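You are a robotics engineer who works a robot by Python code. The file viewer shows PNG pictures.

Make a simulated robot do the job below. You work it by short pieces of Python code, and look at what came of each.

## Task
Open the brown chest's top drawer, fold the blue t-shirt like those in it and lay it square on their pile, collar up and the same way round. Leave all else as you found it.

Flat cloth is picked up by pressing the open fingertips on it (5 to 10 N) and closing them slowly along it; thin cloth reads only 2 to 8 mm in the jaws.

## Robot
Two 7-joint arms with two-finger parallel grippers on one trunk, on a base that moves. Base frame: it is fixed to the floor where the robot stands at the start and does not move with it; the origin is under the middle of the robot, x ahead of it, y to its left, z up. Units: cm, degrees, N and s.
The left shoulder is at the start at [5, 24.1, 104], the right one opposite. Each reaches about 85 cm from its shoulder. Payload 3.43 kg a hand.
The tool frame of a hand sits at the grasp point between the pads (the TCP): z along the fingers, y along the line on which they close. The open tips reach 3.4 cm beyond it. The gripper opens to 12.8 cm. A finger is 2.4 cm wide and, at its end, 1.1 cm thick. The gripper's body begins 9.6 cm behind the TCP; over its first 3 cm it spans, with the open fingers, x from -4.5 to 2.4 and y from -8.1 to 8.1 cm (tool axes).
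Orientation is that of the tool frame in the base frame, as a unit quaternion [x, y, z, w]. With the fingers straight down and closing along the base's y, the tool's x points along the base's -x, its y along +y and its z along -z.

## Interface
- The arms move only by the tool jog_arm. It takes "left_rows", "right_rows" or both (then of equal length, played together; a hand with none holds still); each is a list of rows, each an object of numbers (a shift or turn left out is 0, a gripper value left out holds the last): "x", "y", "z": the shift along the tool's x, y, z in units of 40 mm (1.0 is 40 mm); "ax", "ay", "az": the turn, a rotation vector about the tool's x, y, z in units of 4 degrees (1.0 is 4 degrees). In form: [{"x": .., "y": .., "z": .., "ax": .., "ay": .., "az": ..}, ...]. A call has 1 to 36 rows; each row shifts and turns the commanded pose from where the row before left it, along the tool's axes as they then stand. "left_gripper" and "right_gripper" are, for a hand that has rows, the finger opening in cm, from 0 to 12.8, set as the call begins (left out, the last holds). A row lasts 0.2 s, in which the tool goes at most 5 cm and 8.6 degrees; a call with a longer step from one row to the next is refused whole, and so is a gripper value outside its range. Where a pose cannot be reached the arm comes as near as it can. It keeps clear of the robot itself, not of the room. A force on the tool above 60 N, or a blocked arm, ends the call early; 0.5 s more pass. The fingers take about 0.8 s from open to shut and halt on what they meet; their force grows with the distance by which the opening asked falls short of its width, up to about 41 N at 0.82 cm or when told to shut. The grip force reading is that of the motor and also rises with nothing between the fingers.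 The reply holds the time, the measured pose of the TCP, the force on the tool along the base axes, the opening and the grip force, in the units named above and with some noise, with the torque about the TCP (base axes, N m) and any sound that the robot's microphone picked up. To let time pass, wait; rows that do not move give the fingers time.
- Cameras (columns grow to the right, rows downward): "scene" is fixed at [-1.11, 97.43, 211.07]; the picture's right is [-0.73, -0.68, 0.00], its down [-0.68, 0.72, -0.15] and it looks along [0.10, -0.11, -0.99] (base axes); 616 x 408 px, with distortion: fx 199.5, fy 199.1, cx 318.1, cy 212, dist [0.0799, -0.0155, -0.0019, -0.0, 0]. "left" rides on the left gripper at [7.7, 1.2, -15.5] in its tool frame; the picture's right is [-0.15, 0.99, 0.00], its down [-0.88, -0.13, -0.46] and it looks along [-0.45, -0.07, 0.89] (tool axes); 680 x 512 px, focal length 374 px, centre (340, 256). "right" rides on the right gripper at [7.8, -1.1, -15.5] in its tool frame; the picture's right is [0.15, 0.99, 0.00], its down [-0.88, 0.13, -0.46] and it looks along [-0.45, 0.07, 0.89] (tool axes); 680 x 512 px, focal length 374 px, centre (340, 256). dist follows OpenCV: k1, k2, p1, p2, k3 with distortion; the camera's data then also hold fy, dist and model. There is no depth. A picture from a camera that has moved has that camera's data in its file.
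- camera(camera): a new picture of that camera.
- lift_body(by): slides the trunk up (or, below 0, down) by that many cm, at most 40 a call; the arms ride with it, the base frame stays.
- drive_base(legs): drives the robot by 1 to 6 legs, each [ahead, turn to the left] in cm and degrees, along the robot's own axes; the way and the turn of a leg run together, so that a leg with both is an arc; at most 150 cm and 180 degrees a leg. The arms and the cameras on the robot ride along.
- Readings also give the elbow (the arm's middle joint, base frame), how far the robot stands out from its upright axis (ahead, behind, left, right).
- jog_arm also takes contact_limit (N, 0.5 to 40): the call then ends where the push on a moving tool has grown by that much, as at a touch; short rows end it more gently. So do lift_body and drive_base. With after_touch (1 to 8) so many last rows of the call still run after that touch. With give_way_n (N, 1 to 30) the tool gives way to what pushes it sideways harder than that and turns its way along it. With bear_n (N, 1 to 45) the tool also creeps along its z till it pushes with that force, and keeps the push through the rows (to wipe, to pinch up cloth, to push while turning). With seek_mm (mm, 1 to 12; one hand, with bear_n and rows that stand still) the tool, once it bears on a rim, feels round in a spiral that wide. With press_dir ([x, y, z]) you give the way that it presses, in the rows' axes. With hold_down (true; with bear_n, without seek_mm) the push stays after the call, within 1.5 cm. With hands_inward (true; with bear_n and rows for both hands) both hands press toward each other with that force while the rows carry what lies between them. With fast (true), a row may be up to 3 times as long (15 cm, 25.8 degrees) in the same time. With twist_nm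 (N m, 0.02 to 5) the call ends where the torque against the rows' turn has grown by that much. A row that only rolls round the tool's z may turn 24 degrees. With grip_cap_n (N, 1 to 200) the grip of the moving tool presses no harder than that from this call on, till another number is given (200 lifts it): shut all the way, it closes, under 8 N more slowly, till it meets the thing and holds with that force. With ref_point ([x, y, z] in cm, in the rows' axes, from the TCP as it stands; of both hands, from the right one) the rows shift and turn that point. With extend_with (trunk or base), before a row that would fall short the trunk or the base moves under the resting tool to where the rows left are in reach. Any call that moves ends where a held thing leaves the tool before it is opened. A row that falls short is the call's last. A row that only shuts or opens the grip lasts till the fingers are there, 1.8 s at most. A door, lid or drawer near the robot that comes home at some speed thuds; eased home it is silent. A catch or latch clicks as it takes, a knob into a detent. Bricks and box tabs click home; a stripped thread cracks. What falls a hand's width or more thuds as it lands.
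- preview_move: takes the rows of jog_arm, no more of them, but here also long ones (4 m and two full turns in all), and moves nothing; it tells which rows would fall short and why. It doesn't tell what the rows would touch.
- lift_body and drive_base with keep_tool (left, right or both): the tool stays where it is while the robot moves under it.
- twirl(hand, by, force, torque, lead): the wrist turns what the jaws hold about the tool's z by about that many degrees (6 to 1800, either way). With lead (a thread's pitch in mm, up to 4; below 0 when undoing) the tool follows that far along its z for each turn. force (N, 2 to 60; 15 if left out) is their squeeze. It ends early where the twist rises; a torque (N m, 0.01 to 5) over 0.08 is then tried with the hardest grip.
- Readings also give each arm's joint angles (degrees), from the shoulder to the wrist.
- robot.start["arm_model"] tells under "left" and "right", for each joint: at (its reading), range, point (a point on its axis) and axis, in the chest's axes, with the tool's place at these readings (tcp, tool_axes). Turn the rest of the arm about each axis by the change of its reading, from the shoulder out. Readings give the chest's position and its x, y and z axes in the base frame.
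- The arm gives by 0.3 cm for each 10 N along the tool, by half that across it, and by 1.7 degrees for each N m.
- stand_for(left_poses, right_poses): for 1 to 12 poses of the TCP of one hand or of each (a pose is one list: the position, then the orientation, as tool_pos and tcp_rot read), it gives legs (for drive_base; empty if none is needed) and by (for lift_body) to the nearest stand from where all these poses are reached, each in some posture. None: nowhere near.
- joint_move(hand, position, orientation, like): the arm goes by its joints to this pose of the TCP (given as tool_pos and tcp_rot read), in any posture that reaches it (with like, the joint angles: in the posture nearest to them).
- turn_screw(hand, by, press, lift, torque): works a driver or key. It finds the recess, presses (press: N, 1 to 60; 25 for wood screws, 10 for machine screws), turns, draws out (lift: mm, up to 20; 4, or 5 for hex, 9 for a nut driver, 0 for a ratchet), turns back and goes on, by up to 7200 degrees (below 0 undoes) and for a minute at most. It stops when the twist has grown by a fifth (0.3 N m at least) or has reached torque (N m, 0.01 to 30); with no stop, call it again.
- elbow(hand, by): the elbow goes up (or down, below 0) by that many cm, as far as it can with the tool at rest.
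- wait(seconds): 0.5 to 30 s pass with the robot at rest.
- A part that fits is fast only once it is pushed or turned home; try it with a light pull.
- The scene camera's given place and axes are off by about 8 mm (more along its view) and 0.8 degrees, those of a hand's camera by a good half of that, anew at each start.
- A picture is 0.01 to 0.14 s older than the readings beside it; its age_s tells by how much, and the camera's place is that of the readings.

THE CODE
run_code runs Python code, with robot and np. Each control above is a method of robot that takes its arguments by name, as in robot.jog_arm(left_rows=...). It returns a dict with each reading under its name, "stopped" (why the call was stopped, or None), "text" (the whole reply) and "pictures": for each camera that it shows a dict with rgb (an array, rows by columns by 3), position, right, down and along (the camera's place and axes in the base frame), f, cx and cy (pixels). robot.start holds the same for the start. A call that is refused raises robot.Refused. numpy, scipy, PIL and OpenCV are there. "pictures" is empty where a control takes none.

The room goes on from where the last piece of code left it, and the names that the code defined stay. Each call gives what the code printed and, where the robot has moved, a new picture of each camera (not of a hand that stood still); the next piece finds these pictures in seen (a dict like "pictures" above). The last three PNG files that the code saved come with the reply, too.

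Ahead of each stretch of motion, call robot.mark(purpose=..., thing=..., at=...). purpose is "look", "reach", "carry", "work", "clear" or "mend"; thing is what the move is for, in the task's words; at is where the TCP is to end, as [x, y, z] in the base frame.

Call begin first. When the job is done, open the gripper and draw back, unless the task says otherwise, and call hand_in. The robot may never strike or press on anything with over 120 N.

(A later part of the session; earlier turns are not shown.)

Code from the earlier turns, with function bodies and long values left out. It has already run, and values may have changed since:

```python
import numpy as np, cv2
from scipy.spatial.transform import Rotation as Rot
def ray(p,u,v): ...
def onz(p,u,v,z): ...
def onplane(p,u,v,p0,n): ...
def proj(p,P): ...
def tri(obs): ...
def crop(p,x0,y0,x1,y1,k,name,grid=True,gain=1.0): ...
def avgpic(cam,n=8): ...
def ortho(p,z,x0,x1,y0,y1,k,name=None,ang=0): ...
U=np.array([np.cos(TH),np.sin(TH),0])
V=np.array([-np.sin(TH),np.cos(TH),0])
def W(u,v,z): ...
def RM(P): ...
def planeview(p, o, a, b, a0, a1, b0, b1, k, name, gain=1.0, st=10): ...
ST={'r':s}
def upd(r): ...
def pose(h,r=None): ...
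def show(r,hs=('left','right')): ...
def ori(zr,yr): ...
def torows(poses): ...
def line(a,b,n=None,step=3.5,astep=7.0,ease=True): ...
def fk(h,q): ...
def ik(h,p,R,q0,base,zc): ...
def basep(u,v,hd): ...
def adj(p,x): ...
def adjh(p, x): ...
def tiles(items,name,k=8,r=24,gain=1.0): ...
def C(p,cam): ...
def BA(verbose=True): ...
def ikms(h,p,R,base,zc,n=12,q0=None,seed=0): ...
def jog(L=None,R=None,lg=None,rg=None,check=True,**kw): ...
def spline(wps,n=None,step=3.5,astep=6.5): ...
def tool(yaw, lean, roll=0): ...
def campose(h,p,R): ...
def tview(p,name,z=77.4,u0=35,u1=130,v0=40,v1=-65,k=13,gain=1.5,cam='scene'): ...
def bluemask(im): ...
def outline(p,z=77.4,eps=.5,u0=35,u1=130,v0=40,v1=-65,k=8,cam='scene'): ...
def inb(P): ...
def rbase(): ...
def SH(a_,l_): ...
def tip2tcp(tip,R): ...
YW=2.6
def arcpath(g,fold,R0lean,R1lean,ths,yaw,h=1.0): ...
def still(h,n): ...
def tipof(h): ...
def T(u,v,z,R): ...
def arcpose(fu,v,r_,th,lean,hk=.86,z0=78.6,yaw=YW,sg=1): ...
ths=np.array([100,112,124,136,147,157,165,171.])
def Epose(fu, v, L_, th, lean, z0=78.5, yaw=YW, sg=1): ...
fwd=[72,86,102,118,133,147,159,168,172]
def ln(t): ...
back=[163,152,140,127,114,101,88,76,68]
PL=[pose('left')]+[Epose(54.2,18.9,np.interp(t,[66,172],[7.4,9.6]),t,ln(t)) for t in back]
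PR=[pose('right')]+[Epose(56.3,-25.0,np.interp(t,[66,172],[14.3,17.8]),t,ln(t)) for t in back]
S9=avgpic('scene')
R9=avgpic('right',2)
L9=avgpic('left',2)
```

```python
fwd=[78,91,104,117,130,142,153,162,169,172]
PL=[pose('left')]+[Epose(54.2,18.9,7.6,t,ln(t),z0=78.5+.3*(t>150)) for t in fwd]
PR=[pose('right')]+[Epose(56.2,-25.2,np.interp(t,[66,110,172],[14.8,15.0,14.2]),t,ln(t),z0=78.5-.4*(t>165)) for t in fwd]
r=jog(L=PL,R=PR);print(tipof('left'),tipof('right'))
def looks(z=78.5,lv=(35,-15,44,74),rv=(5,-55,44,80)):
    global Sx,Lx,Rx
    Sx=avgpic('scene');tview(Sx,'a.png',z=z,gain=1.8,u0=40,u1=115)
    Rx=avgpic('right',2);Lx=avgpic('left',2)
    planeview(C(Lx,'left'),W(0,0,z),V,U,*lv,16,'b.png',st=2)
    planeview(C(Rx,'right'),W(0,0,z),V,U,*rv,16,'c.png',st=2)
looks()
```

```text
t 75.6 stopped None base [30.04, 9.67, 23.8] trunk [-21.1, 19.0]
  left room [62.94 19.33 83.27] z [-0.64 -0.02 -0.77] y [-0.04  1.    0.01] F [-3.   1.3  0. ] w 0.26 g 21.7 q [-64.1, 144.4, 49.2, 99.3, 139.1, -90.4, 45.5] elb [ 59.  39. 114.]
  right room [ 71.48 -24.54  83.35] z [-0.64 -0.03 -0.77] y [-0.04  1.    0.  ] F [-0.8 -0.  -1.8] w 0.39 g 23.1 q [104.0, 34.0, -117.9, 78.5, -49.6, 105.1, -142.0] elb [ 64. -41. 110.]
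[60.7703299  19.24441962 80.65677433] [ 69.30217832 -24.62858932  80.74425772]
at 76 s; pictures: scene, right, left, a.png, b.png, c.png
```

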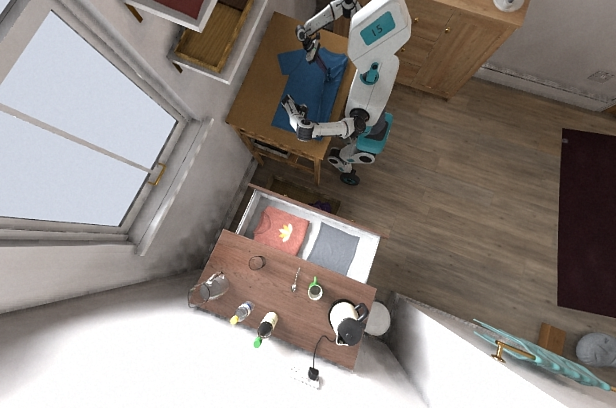

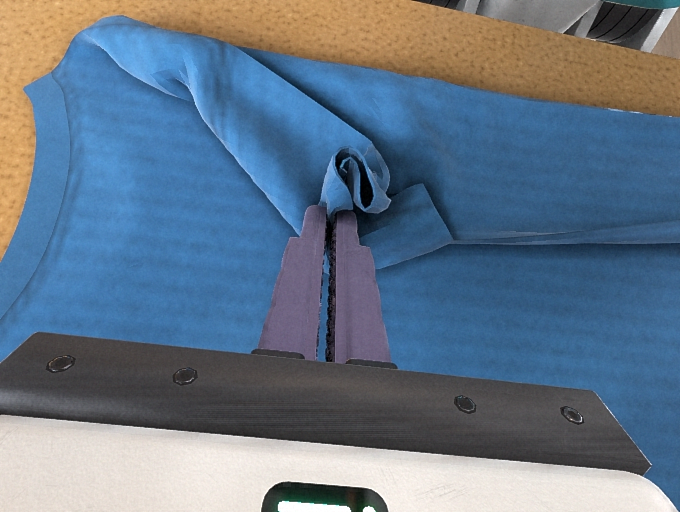

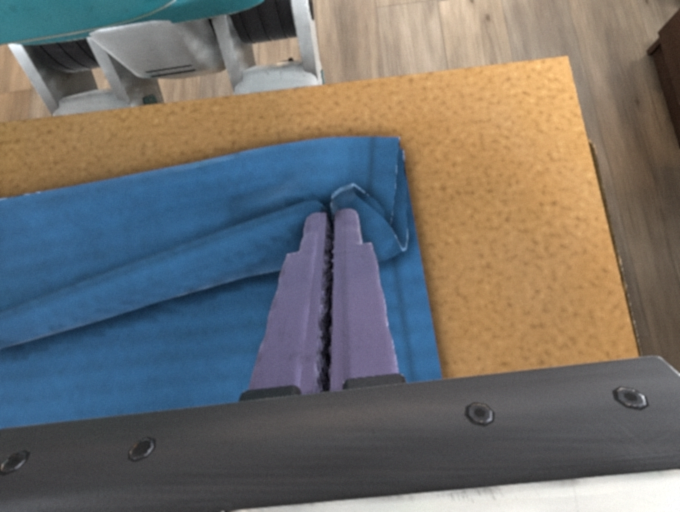

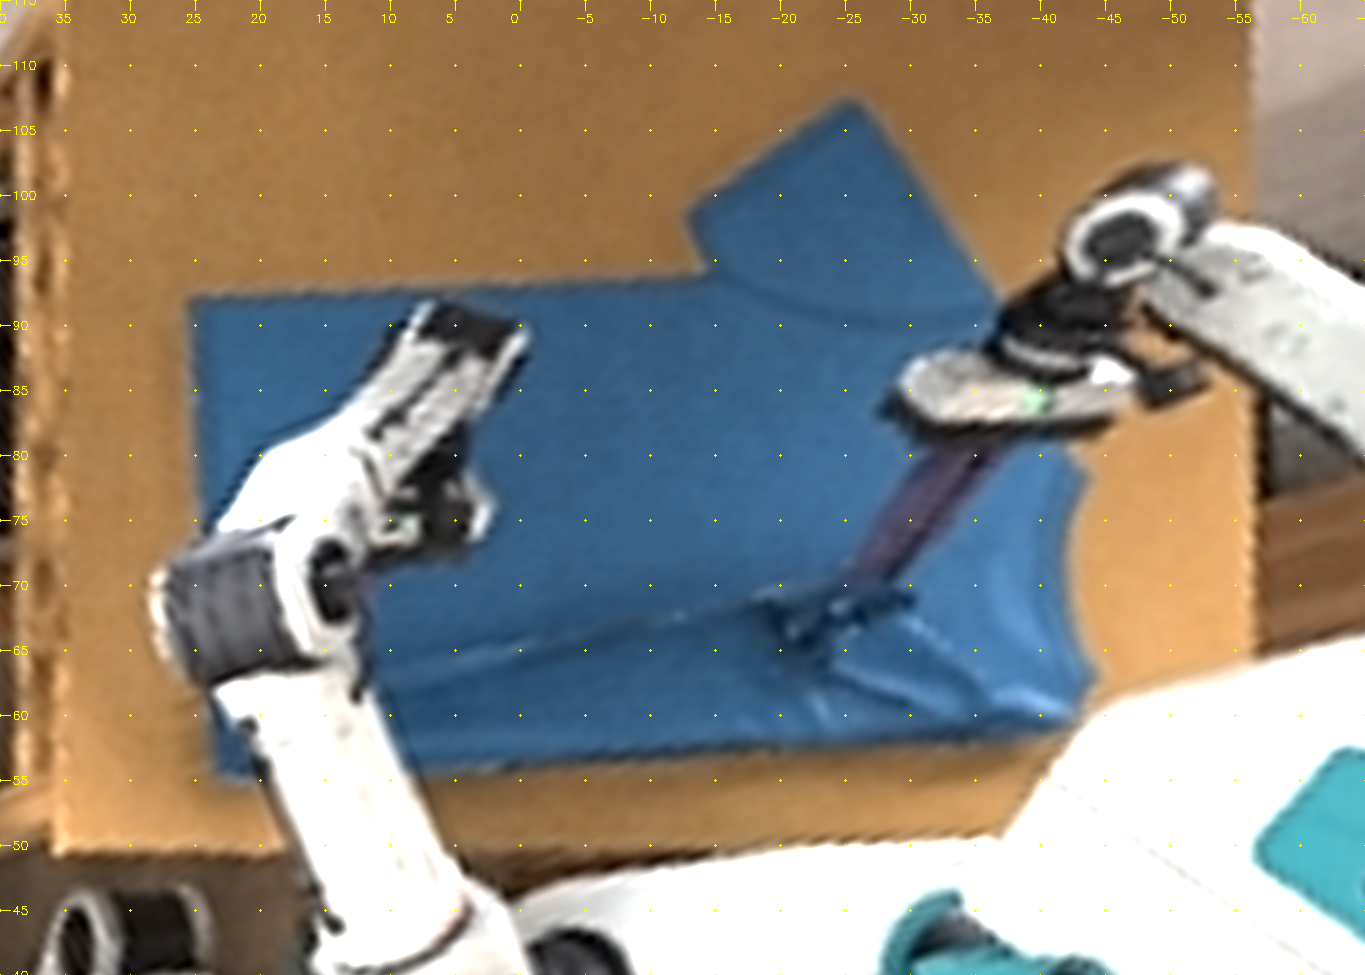

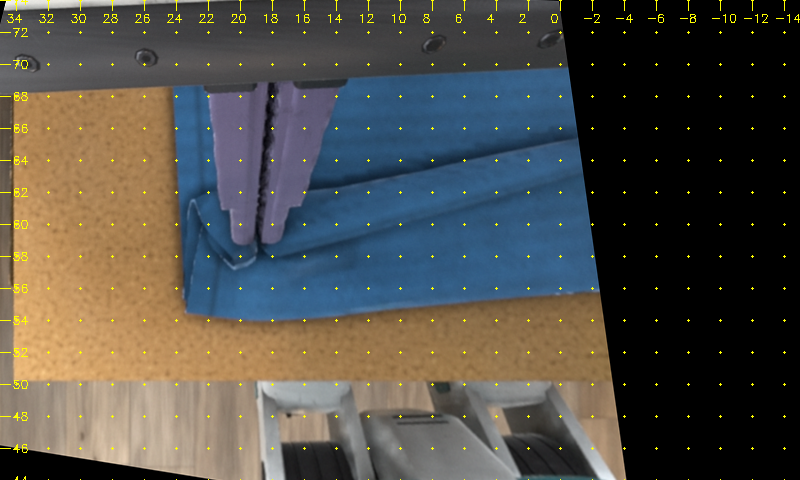

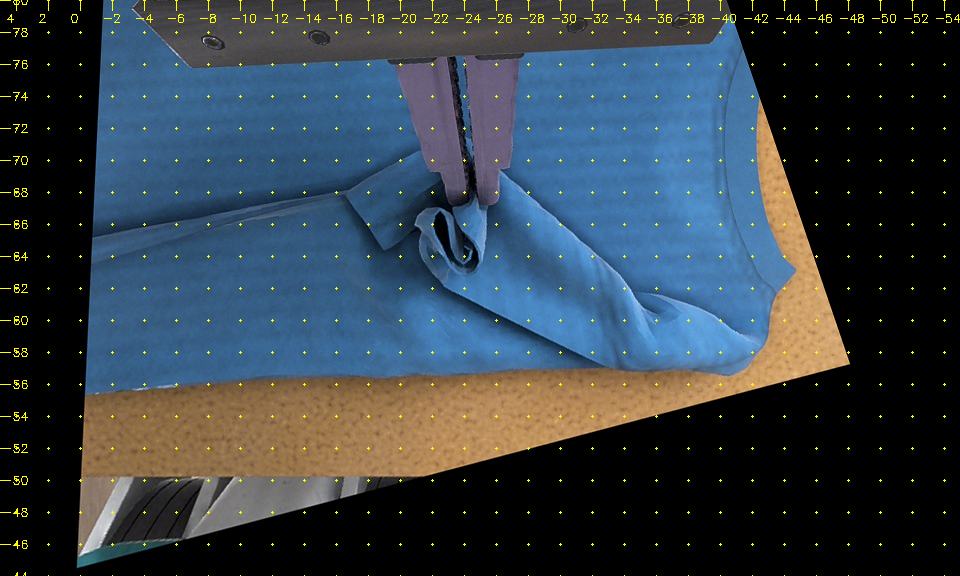

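```python
tl=tipof('left');tr=tipof('right')
PL=still('left',3)+spline([pose('left'),T(tl[0]+2,tl[1],tl[2]+1.5,tool(YW,-32)),T(tl[0]+8,tl[1],90,tool(YW,-8))],n=8)[1:]
PR=still('right',3)+spline([pose('right'),T(tr[0]+3,tr[1],tr[2]+1.0,tool(YW,-32)),T(tr[0]+14,tr[1],89,tool(YW,0))],n=8)[1:]
robot.mark(purpose='clear',thing='blue t-shirt (near side folded)',at=PR[-1][0].round(1).tolist())
r=jog(L=PL,R=PR,lg=4.0,rg=4.0,grip_cap_n=200)
looks(rv=(5,-55,50,100),lv=(35,-15,50,90))
```

```text
t 78.8 stopped None base [30.04, 9.68, 23.8] trunk [-21.1, 19.0]
  left room [69.27 19.33 93.33] z [-0.14 -0.01 -0.99] y [-0.04  1.    0.  ] F [-0.   1.  -0.4] w 3.98 g 0.0 q [-43.8, 138.9, 54.9, 107.6, 128.3, -84.9, 53.1] elb [ 53.  42. 121.]
  right room [ 83.26 -24.64  92.49] z [ 0. -0. -1.] y [-0.04  1.   -0.  ] F [ 0.5 -0.   0. ] w 3.98 g 0.0 q [119.2, 39.0, -112.2, 84.8, -67.9, 89.4, -139.6] elb [ 60. -44. 116.]
at 79 s; pictures: scene, right, left, a.png, b.png, c.png
```

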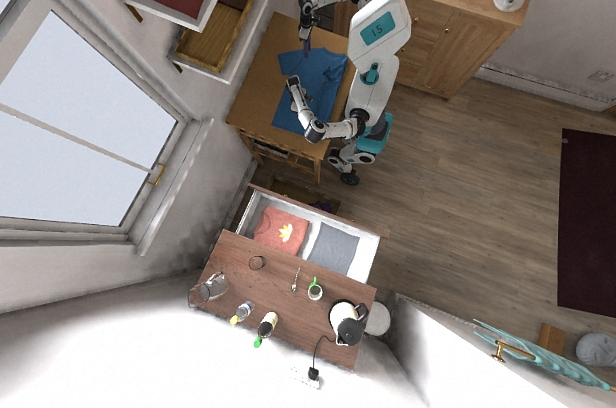

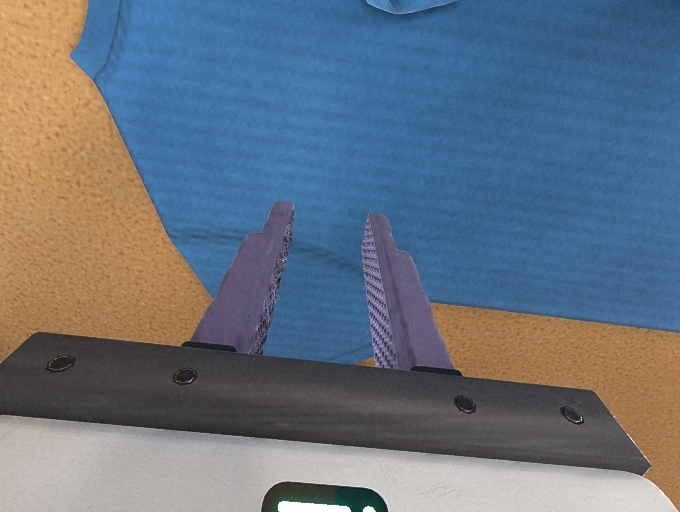

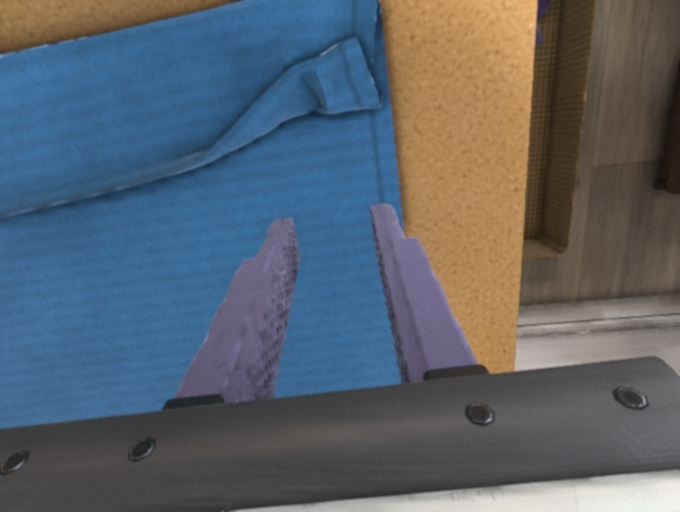

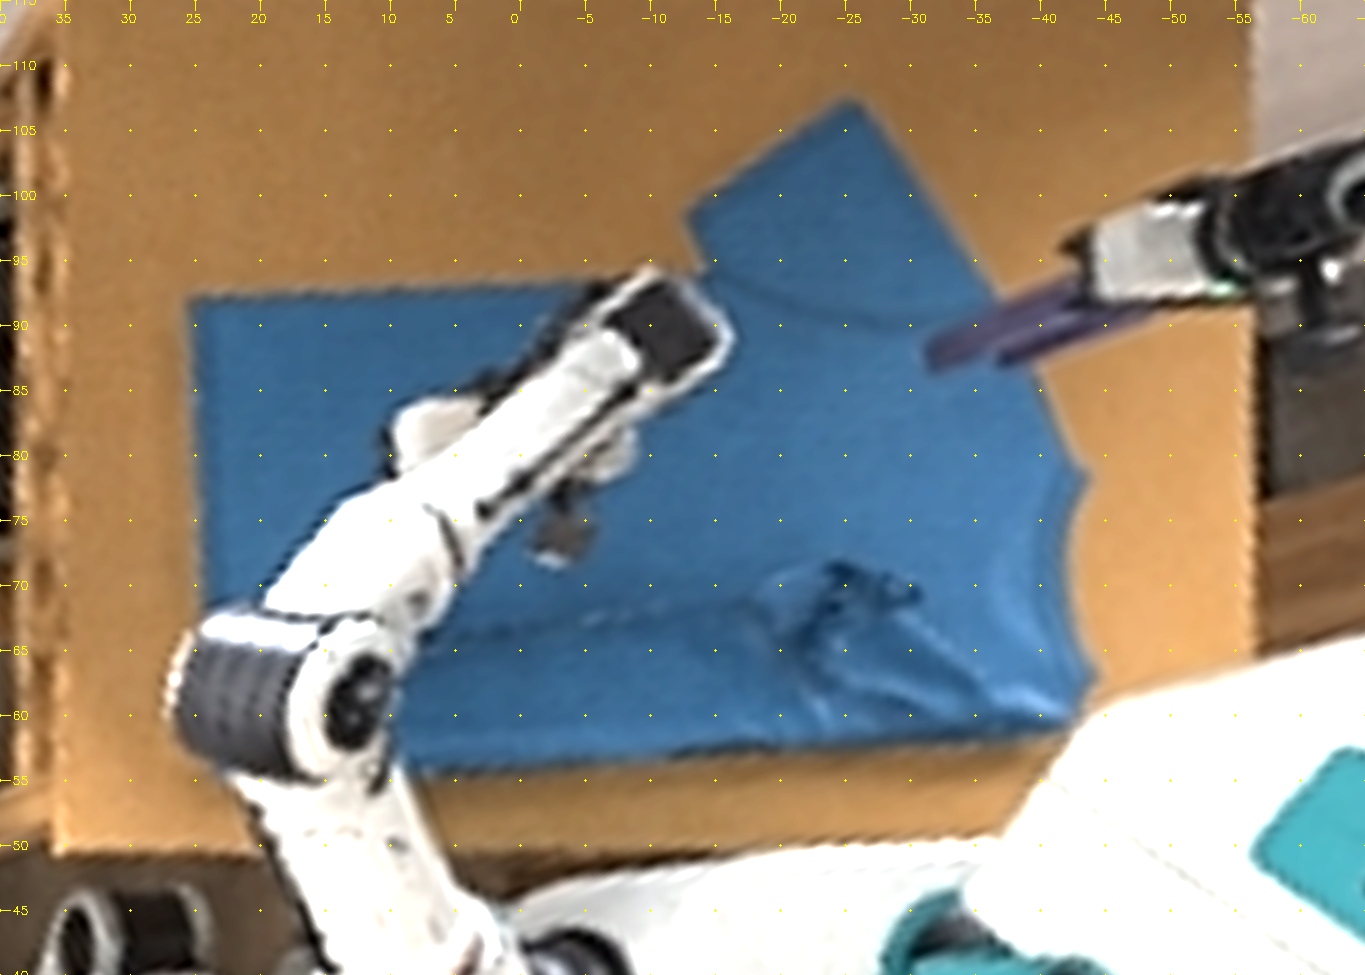

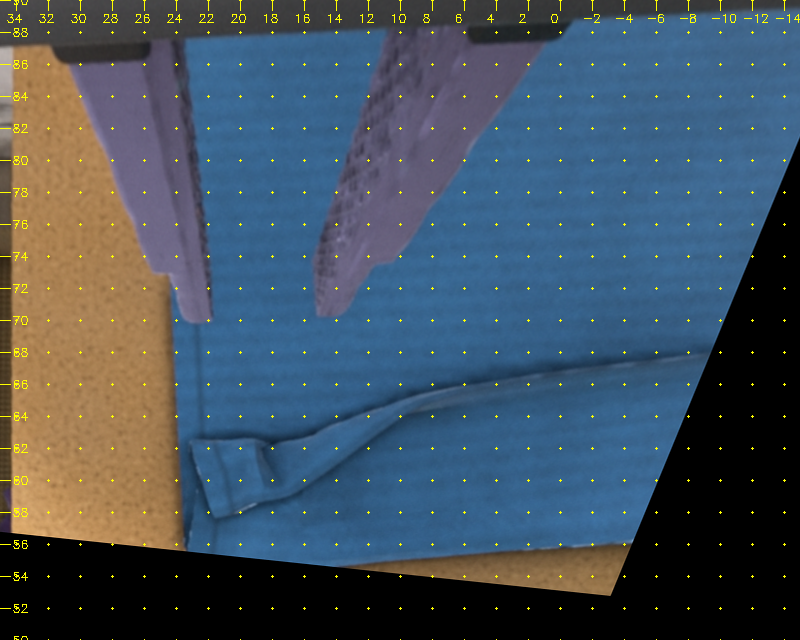

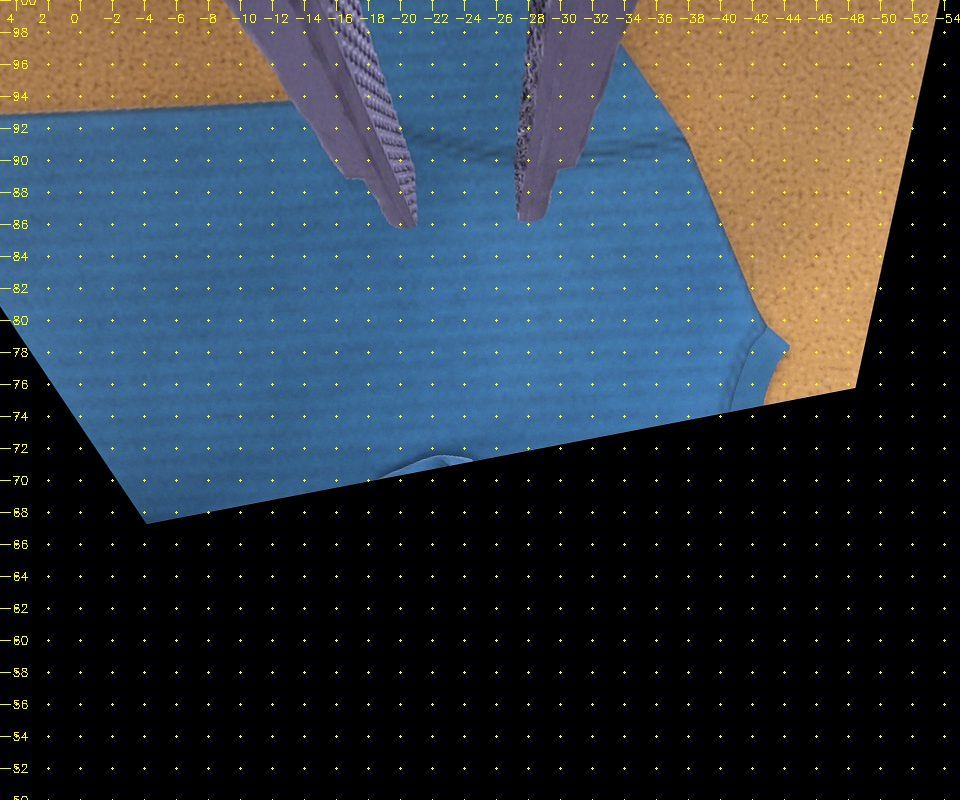

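```python
Sx=avgpic('scene',16)
planeview(C(Sx,'scene'),W(0,0,79),V,U,-5,-50,50,85,24,'a.png',2.0,st=5)
b=ST['r']['robot x, y, heading']
qm=np.array([110,30,110,80,70,-85,-40.])
for lean in (-5,5,15):
    print(lean,ikms('left',*T(90.3,21.7,78.3,tool(YW,lean)),b,104,n=10,q0=qm)[:5])
for lean in (20,25,30):
    q,e=ik('right',*T(104.7,-25.5,78.3,tool(YW,lean)),np.array(ST['r']['right_joint angles']),b,104);print(lean,q.round(),round(e,2))
```

```text
-5 [(19, [91.0, 23.0, -90.0, 50.0, -87.0, 96.0, -152.0]), (14, [85.0, 22.0, -76.0, 50.0, -99.0, 101.0, -152.0]), (2, [107.0, -21.0, 132.0, 50.0, -127.0, -80.0, -17.0]), (2, [107.0, -21.0, 131.0, 50.0, -127.0, -81.0, -17.0]), (2, [75.0, -21.0, 48.0, 50.0, -57.0, -111.0, -18.0])]
5 [(31, [94.0, 32.0, -95.0, 70.0, -89.0, 84.0, -141.0]), (20, [83.0, 31.0, -75.0, 70.0, -103.0, 95.0, -142.0]), (2, [64.0, 20.0, -36.0, 70.0, 45.0, -113.0, 27.0])]
15 [(40, [97.0, 39.0, -100.0, 85.0, -95.0, 75.0, -132.0]), (26, [79.0, 38.0, -73.0, 85.0, -110.0, 89.0, -135.0]), (2, [54.0, 18.0, -26.0, 85.0, 32.0, -113.0, 26.0]), (2, [52.0, -21.0, 21.0, 85.0, -32.0, -113.0, -19.0])]
20 [  98.   21. -114.   43.  -76.   63. -160.] 0.0
25 [ 100.   26. -115.   54.  -82.   56. -152.] 0.0
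30 [ 101.   30. -117.   63.  -89.   50. -144.] 0.0
at 79 s; pictures: a.png
```

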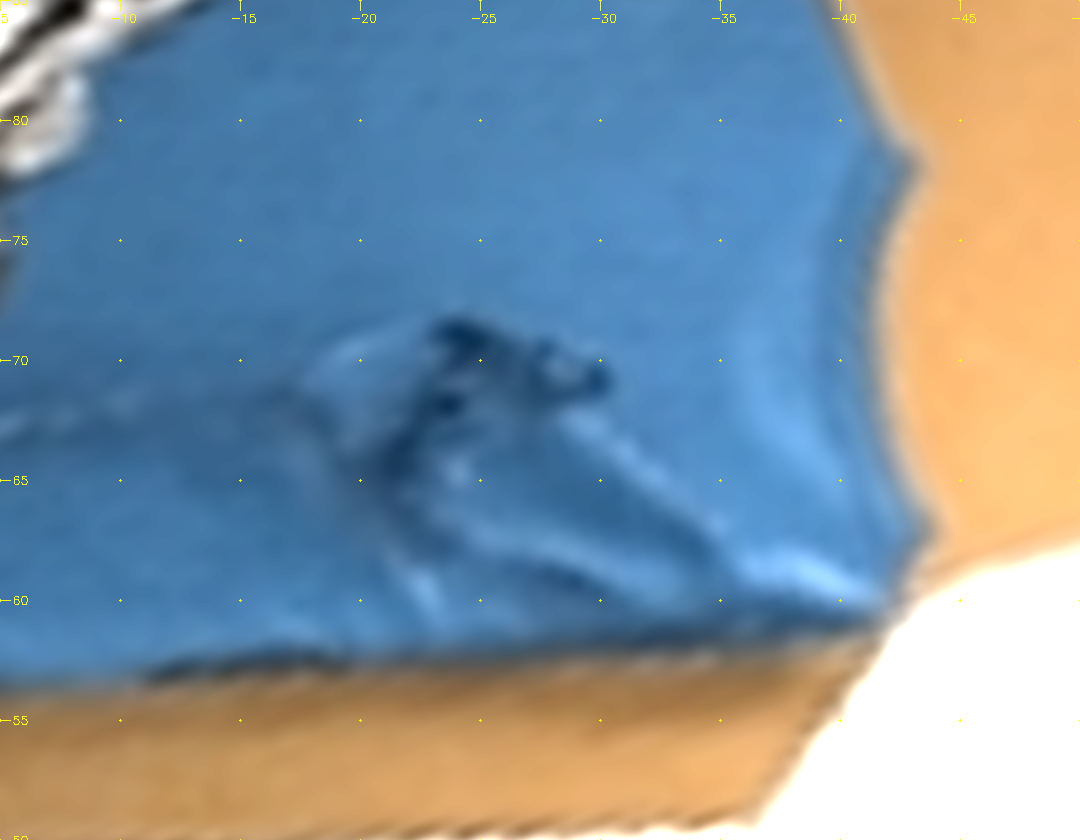

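```python
robot.mark(purpose='mend',thing='blue t-shirt (near sleeve)',at=W(67,-24,90).round(1).tolist())
r=jog(R=line(pose('right'),T(69,-24.5,87,tool(YW,-12))))
Ra=avgpic('right',3)
crop(Ra,140,20,520,330,4,'a.png',gain=1.2)
```

```text
t 80.2 stopped None base [30.04, 9.67, 23.8] trunk [-21.1, 19.0]
  right room [ 69.66 -24.49  90.39] z [-0.21 -0.01 -0.98] y [-0.05  1.   -0.  ] F [-0.3 -3.1  0. ] w 3.98 g 0.1 q [123.0, 49.3, -113.8, 108.8, -60.0, 92.8, -126.9] elb [ 56. -48. 115.]
at 80 s; pictures: scene, right, a.png
```

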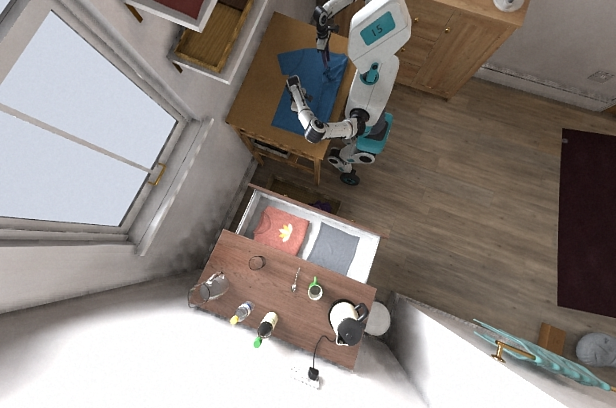

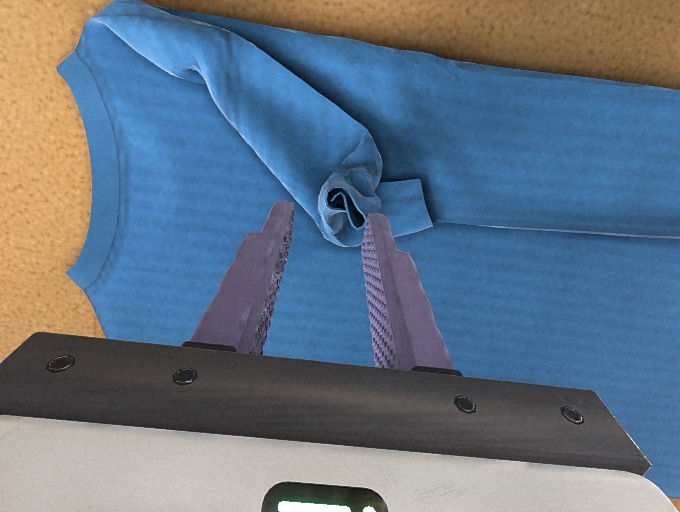

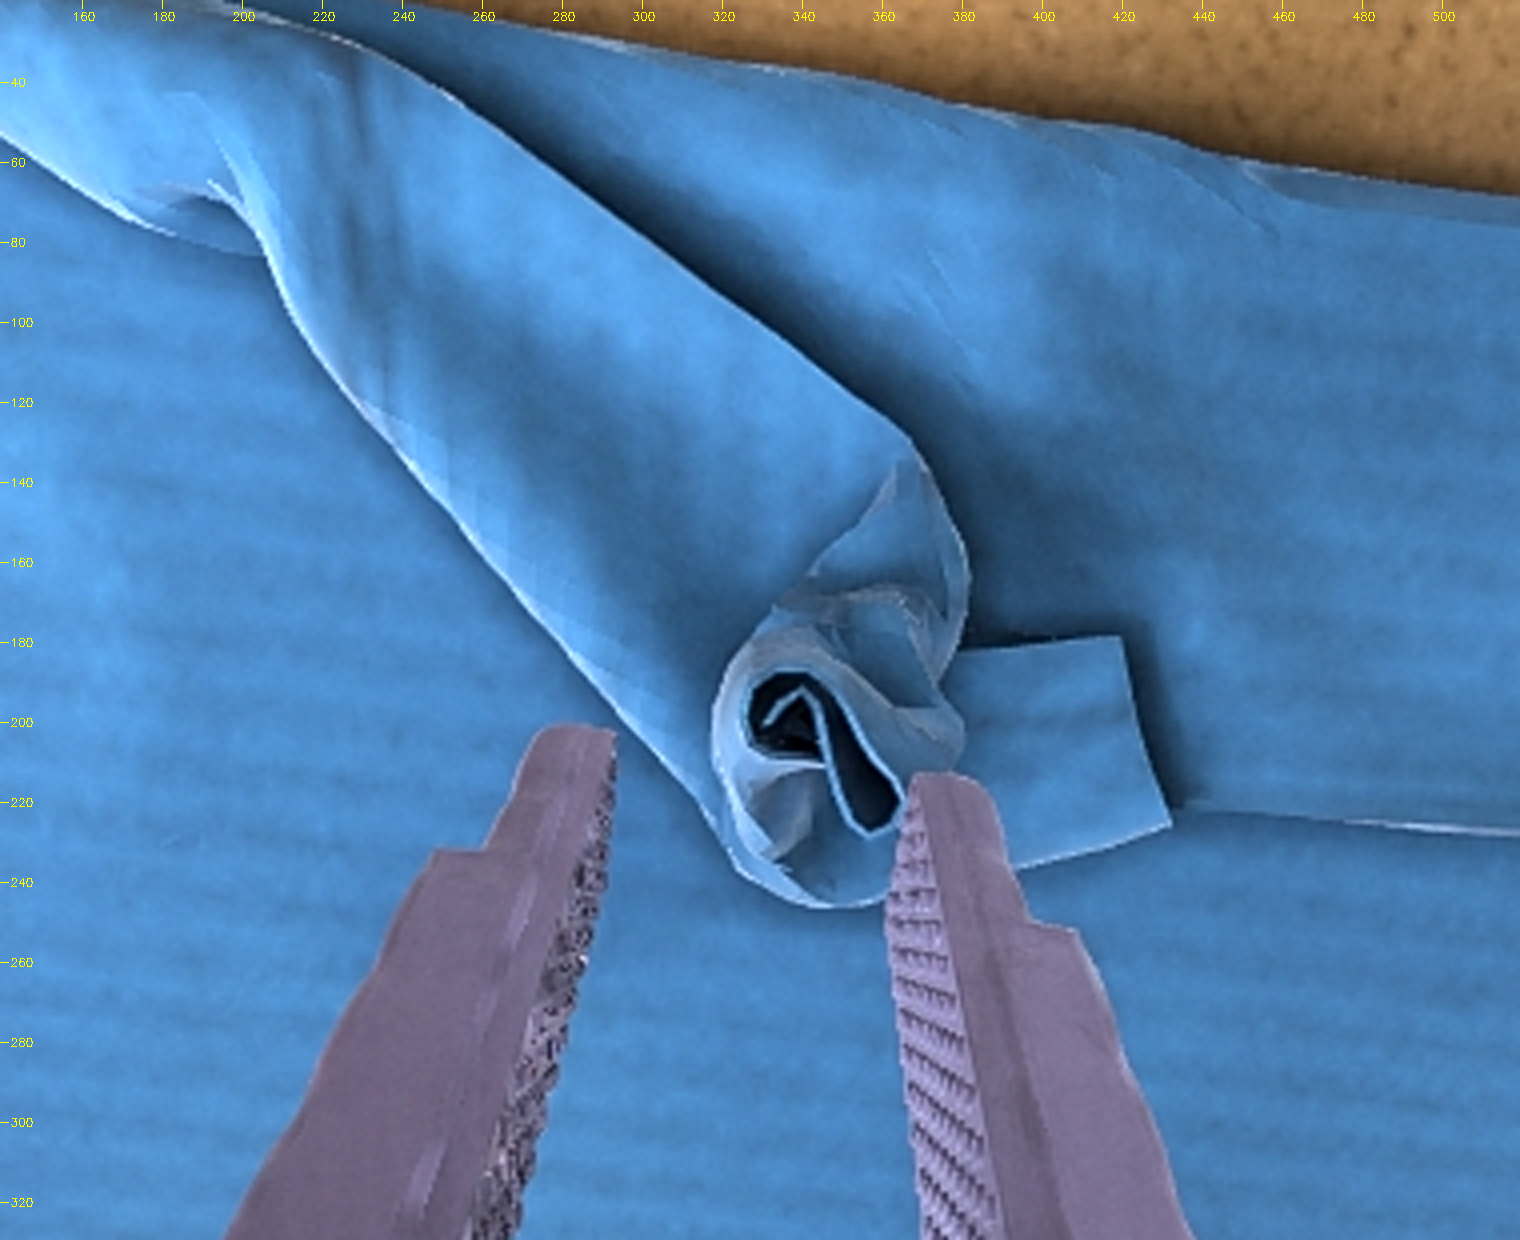

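```python
Rc=C(Ra,'right')
for z in (79,81,83,85): print(z,RM(onz(Rc,356,227,z)).round(1),RM(onz(Rc,340,190,z)).round(1))
r=jog(R=line(pose('right'),T(68.3,-23.6,86.5,tool(YW,14))))
Rb=avgpic('right',3)
crop(Rb,200,60,480,330,5,'a.png',gain=1.2)
```

```text
79 [ 70.1 -22.1  79. ] [ 67.5 -23.8  79. ]
81 [ 69.7 -22.3  81. ] [ 67.3 -23.9  81. ]
83 [ 69.4 -22.5  83. ] [ 67.1 -24.1  83. ]
85 [ 69.  -22.7  85. ] [ 66.9 -24.2  85. ]
t 81.5 stopped None base [30.05, 9.68, 23.8] trunk [-21.1, 19.0]
  right room [ 67.54 -23.64  89.83] z [ 0.23  0.02 -0.97] y [-0.05  1.    0.01] F [ 1.7 -0.5  1.5] w 3.98 g 0.1 q [130.4, 60.7, -113.3, 136.0, -80.6, 80.7, -109.1] elb [ 51. -52. 114.]
at 81 s; pictures: scene, right, a.png
```

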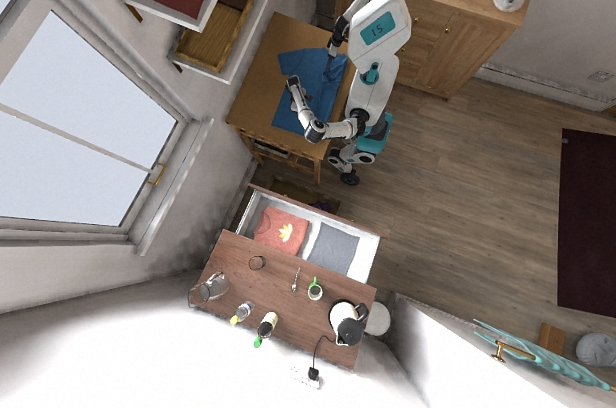

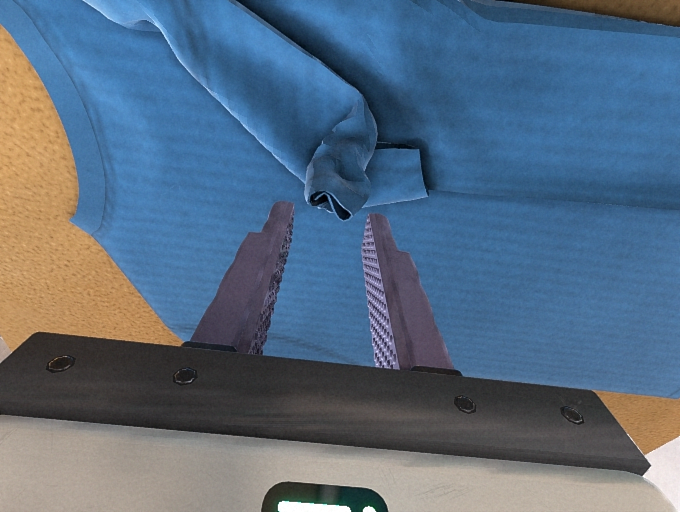

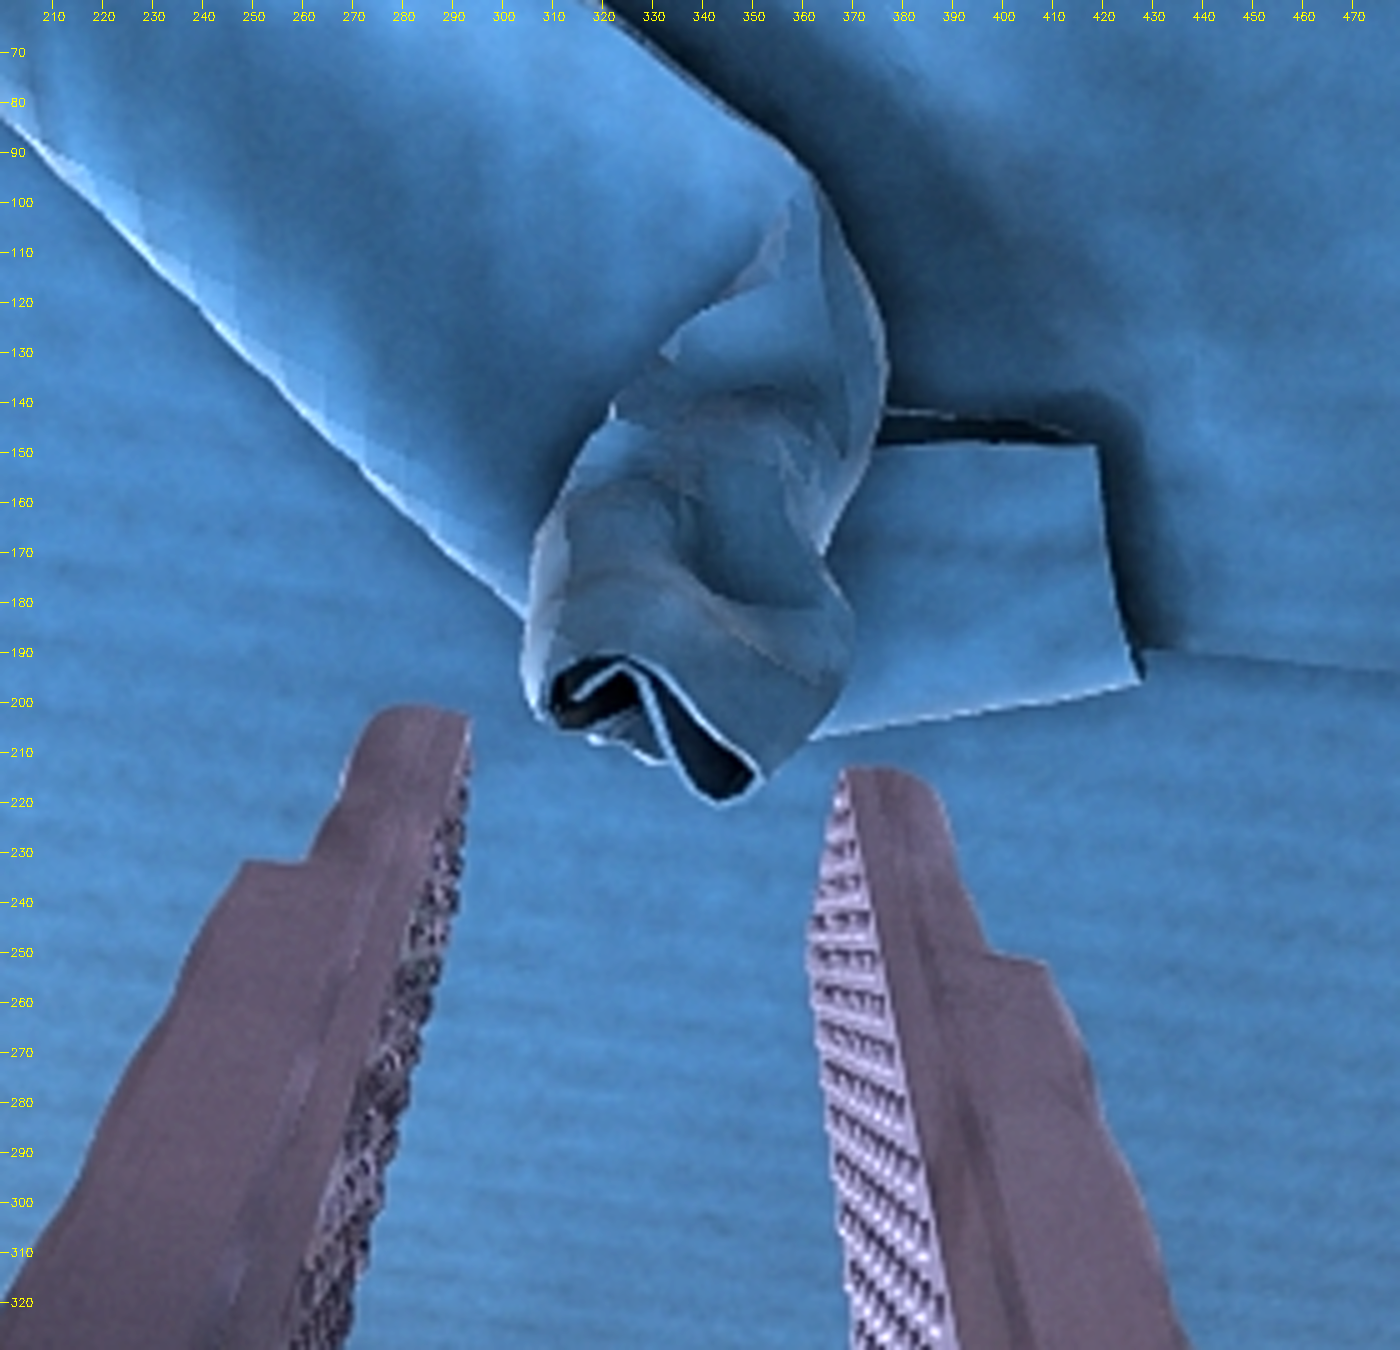

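```python
A,B=C(Ra,'right'),C(Rb,'right')
for n_,pa,pb in (('tip',(356,228),(343.5,220)),('in',(340.5,191),(324,193)),('left',(327,202),(309,202)),('seam',(364.5,222),(352,215)),('elbow',(366,129),(361,94)),('lowc',(419,178.5),(418.5,149)),('arm',(432,225.5),(427.5,196)),('colt',(66,273),(72,222))):
    X,e=tri([(A,*pa),(B,*pb)]);print(n_,RM(X).round(1),e)
```

```text
tip [ 69.2 -22.6  84.4] [0.05, 0.05]
in [ 67.  -24.1  85.2] [0.01, 0.01]
left [ 67.8 -24.8  85.2] [0.03, 0.03]
seam [ 68.7 -22.2  84.4] [0.05, 0.05]
elbow [ 62.9 -22.9  80.1] [0.05, 0.05]
lowc [ 65.5 -18.4  80.2] [0.03, 0.03]
arm [ 68.7 -16.7  80.5] [0.01, 0.01]
colt [ 78.  -43.9  78.8] [0.07, 0.07]
at 81 s; pictures: none, as the robot has not moved
```

```python
r=jog(R=line(pose('right'),T(69.3,-22.8,83.0,tool(YW,14)),n=3))
r=jog(R=still('right',3),rg=0.0,grip_cap_n=20,check=False)
PR=spline([pose('right'),T(73,-25.6,85,tool(YW,0)),T(76.8,-27.0,83.2,tool(YW,-18)),T(78.6,-27.3,80.6,tool(YW,-30))],n=10)
if r['right_gripper_width']>0.05:
    r=jog(R=PR)
```

```text
t 82.4 stopped None base [30.05, 9.67, 23.8] trunk [-21.1, 19.0]
  right room [ 68.47 -22.8   86.28] z [ 0.24  0.01 -0.97] y [-0.05  1.   -0.  ] F [-1.3 -0.1  0.9] w 3.98 g 0.1 q [124.8, 58.0, -115.8, 136.4, -88.3, 76.6, -105.4] elb [ 53. -51. 114.]
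t 85.0 stopped None base [30.04, 9.67, 23.8] trunk [-21.1, 19.0]
  right room [ 68.46 -22.79  86.29] z [ 0.25  0.01 -0.97] y [-0.05  1.   -0.  ] F [-1.6  0.   1.1] w 0.49 g 21.6 q [124.8, 58.1, -115.8, 136.4, -88.3, 76.6, -105.5] elb [ 53. -51. 114.]
t 87.4 stopped None base [30.04, 9.67, 23.8] trunk [-21.1, 19.0]
  right room [ 80.28 -27.28  83.47] z [-0.5  -0.02 -0.87] y [-0.04  1.    0.  ] F [ 1.  -0.3 -0.1] w 0.49 g 22.0 q [102.3, 28.8, -116.4, 59.0, -57.1, 105.7, -154.3] elb [ 65. -39. 109.]
at 87 s; pictures: scene, right
```

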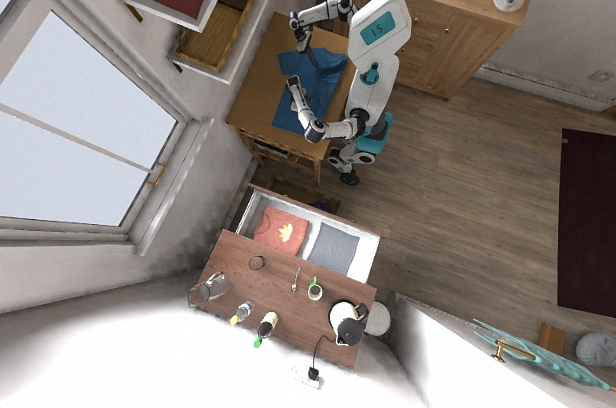

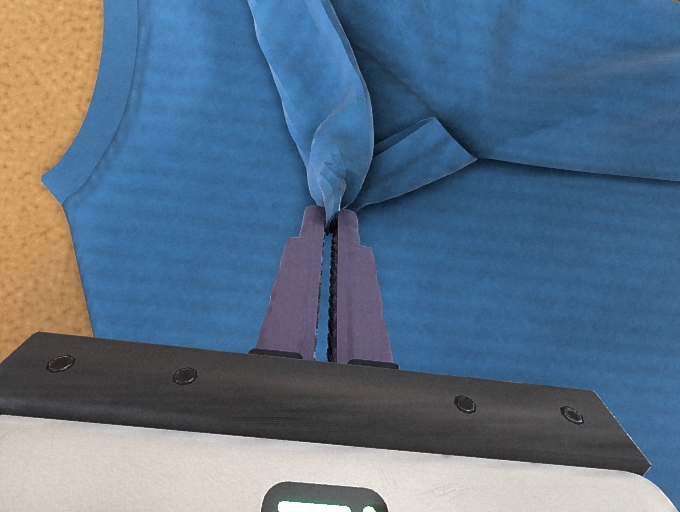

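```python
Sx=avgpic('scene',12)
planeview(C(Sx,'scene'),W(0,0,79),V,U,5,-50,50,95,22,'a.png',2.0,st=5)
Rx=avgpic('right',2)
planeview(C(Rx,'right'),W(0,0,79.5),V,U,5,-50,50,95,22,'b.png',1.2,st=5);
```

```text
at 87 s; pictures: a.png, b.png
```

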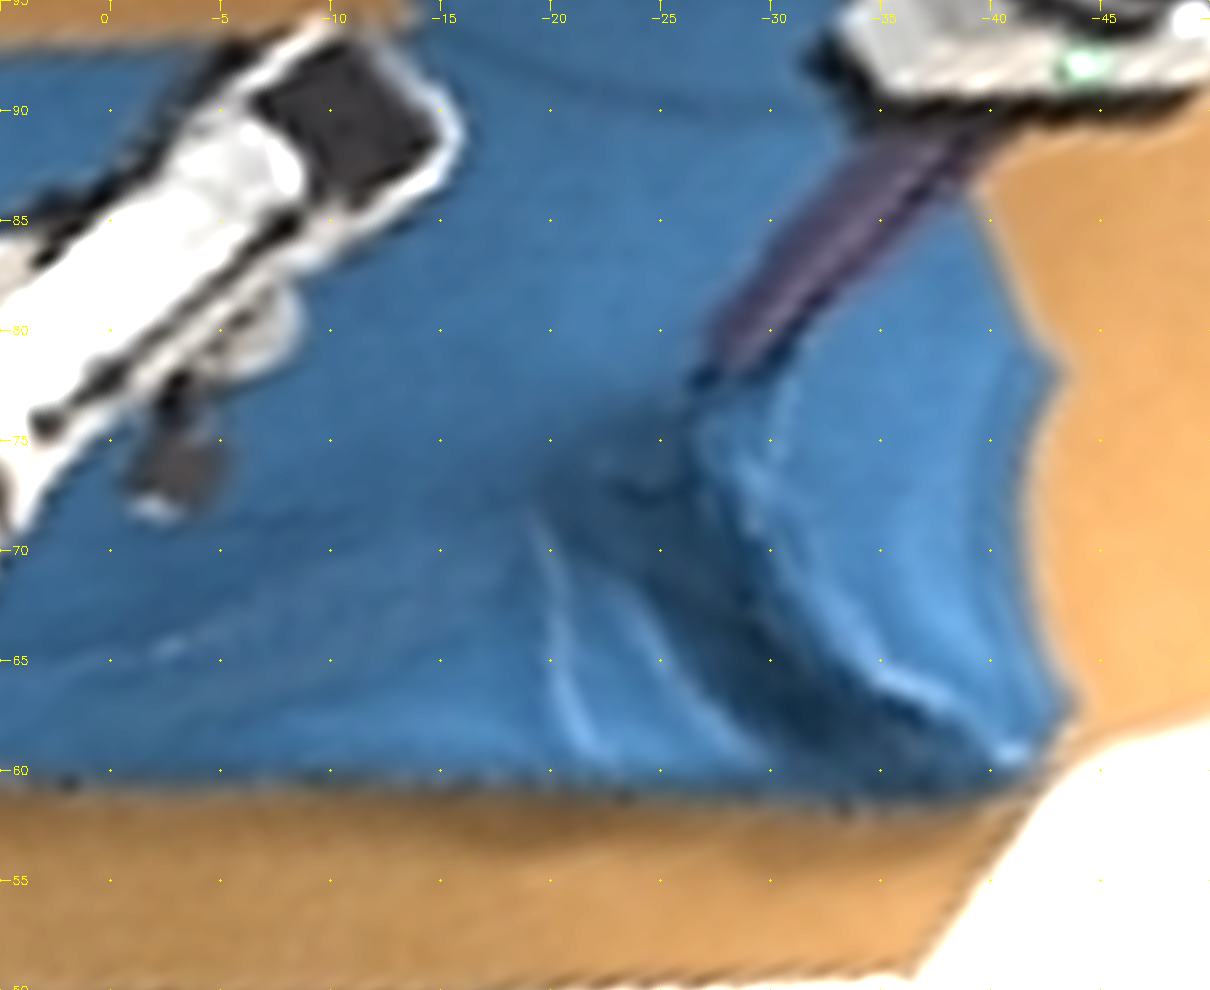

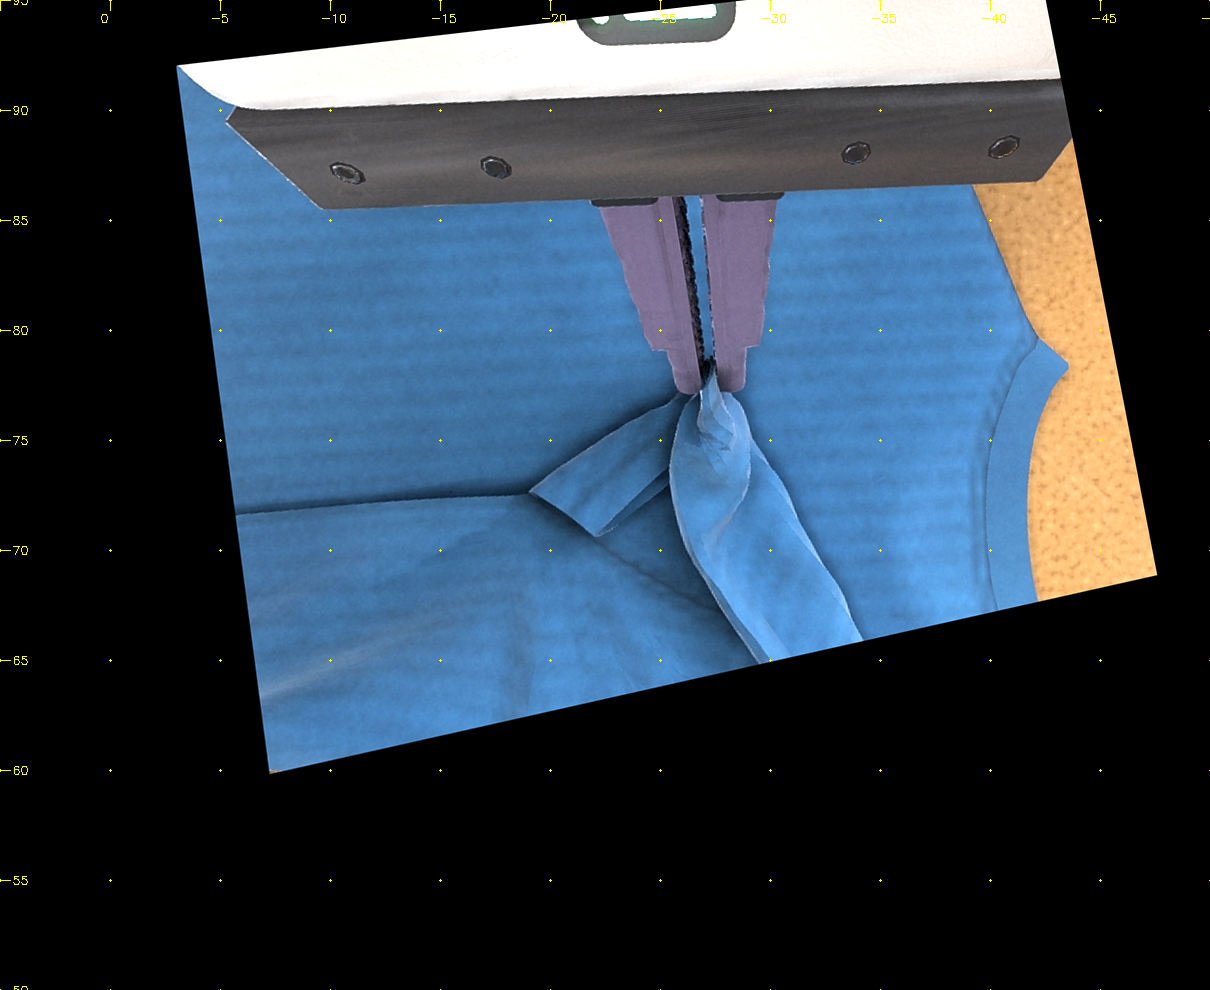

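```python
def tool2(yaw,lean,twist): return Rot.from_euler('z',twist,degrees=True)*tool(yaw,lean)
def ArcT(fu,v,L_,th,R,z0=78.6):
    t=np.radians(th);return T(fu-L_*np.cos(t),v,z0+L_*np.sin(t),R)
back=[166,156,146,135,123,111,99,87,78]
PR=[pose('right')]+[ArcT(56.4,np.interp(t,[78,172],[-25.8,-27.3]),np.interp(t,[78,120,172],[17.3,19,22]),t,tool(YW+np.interp(t,[78,172],[35,0]),np.interp(t,[78,172],[-8,-30]))) for t in back]
r=jog(R=PR);print(tipof('right'))
Sx=avgpic('scene',8);tview(Sx,'a.png',z=78.5,gain=1.8,u0=40,u1=115);
```

```text
t 89.6 stopped None base [30.05, 9.68, 23.8] trunk [-21.1, 19.0]
  right room [ 53.2  -25.63  98.9 ] z [-0.11 -0.09 -0.99] y [-0.61  0.79 -0.  ] F [ 2.1 -1.5 -0.8] w 0.47 g 22.2 q [142.8, 61.4, -99.2, 136.5, -40.6, 103.7, -139.0] elb [ 48. -52. 117.]
[ 52.84095245 -25.92285604  95.53245929]
at 90 s; pictures: scene, right, a.png
```

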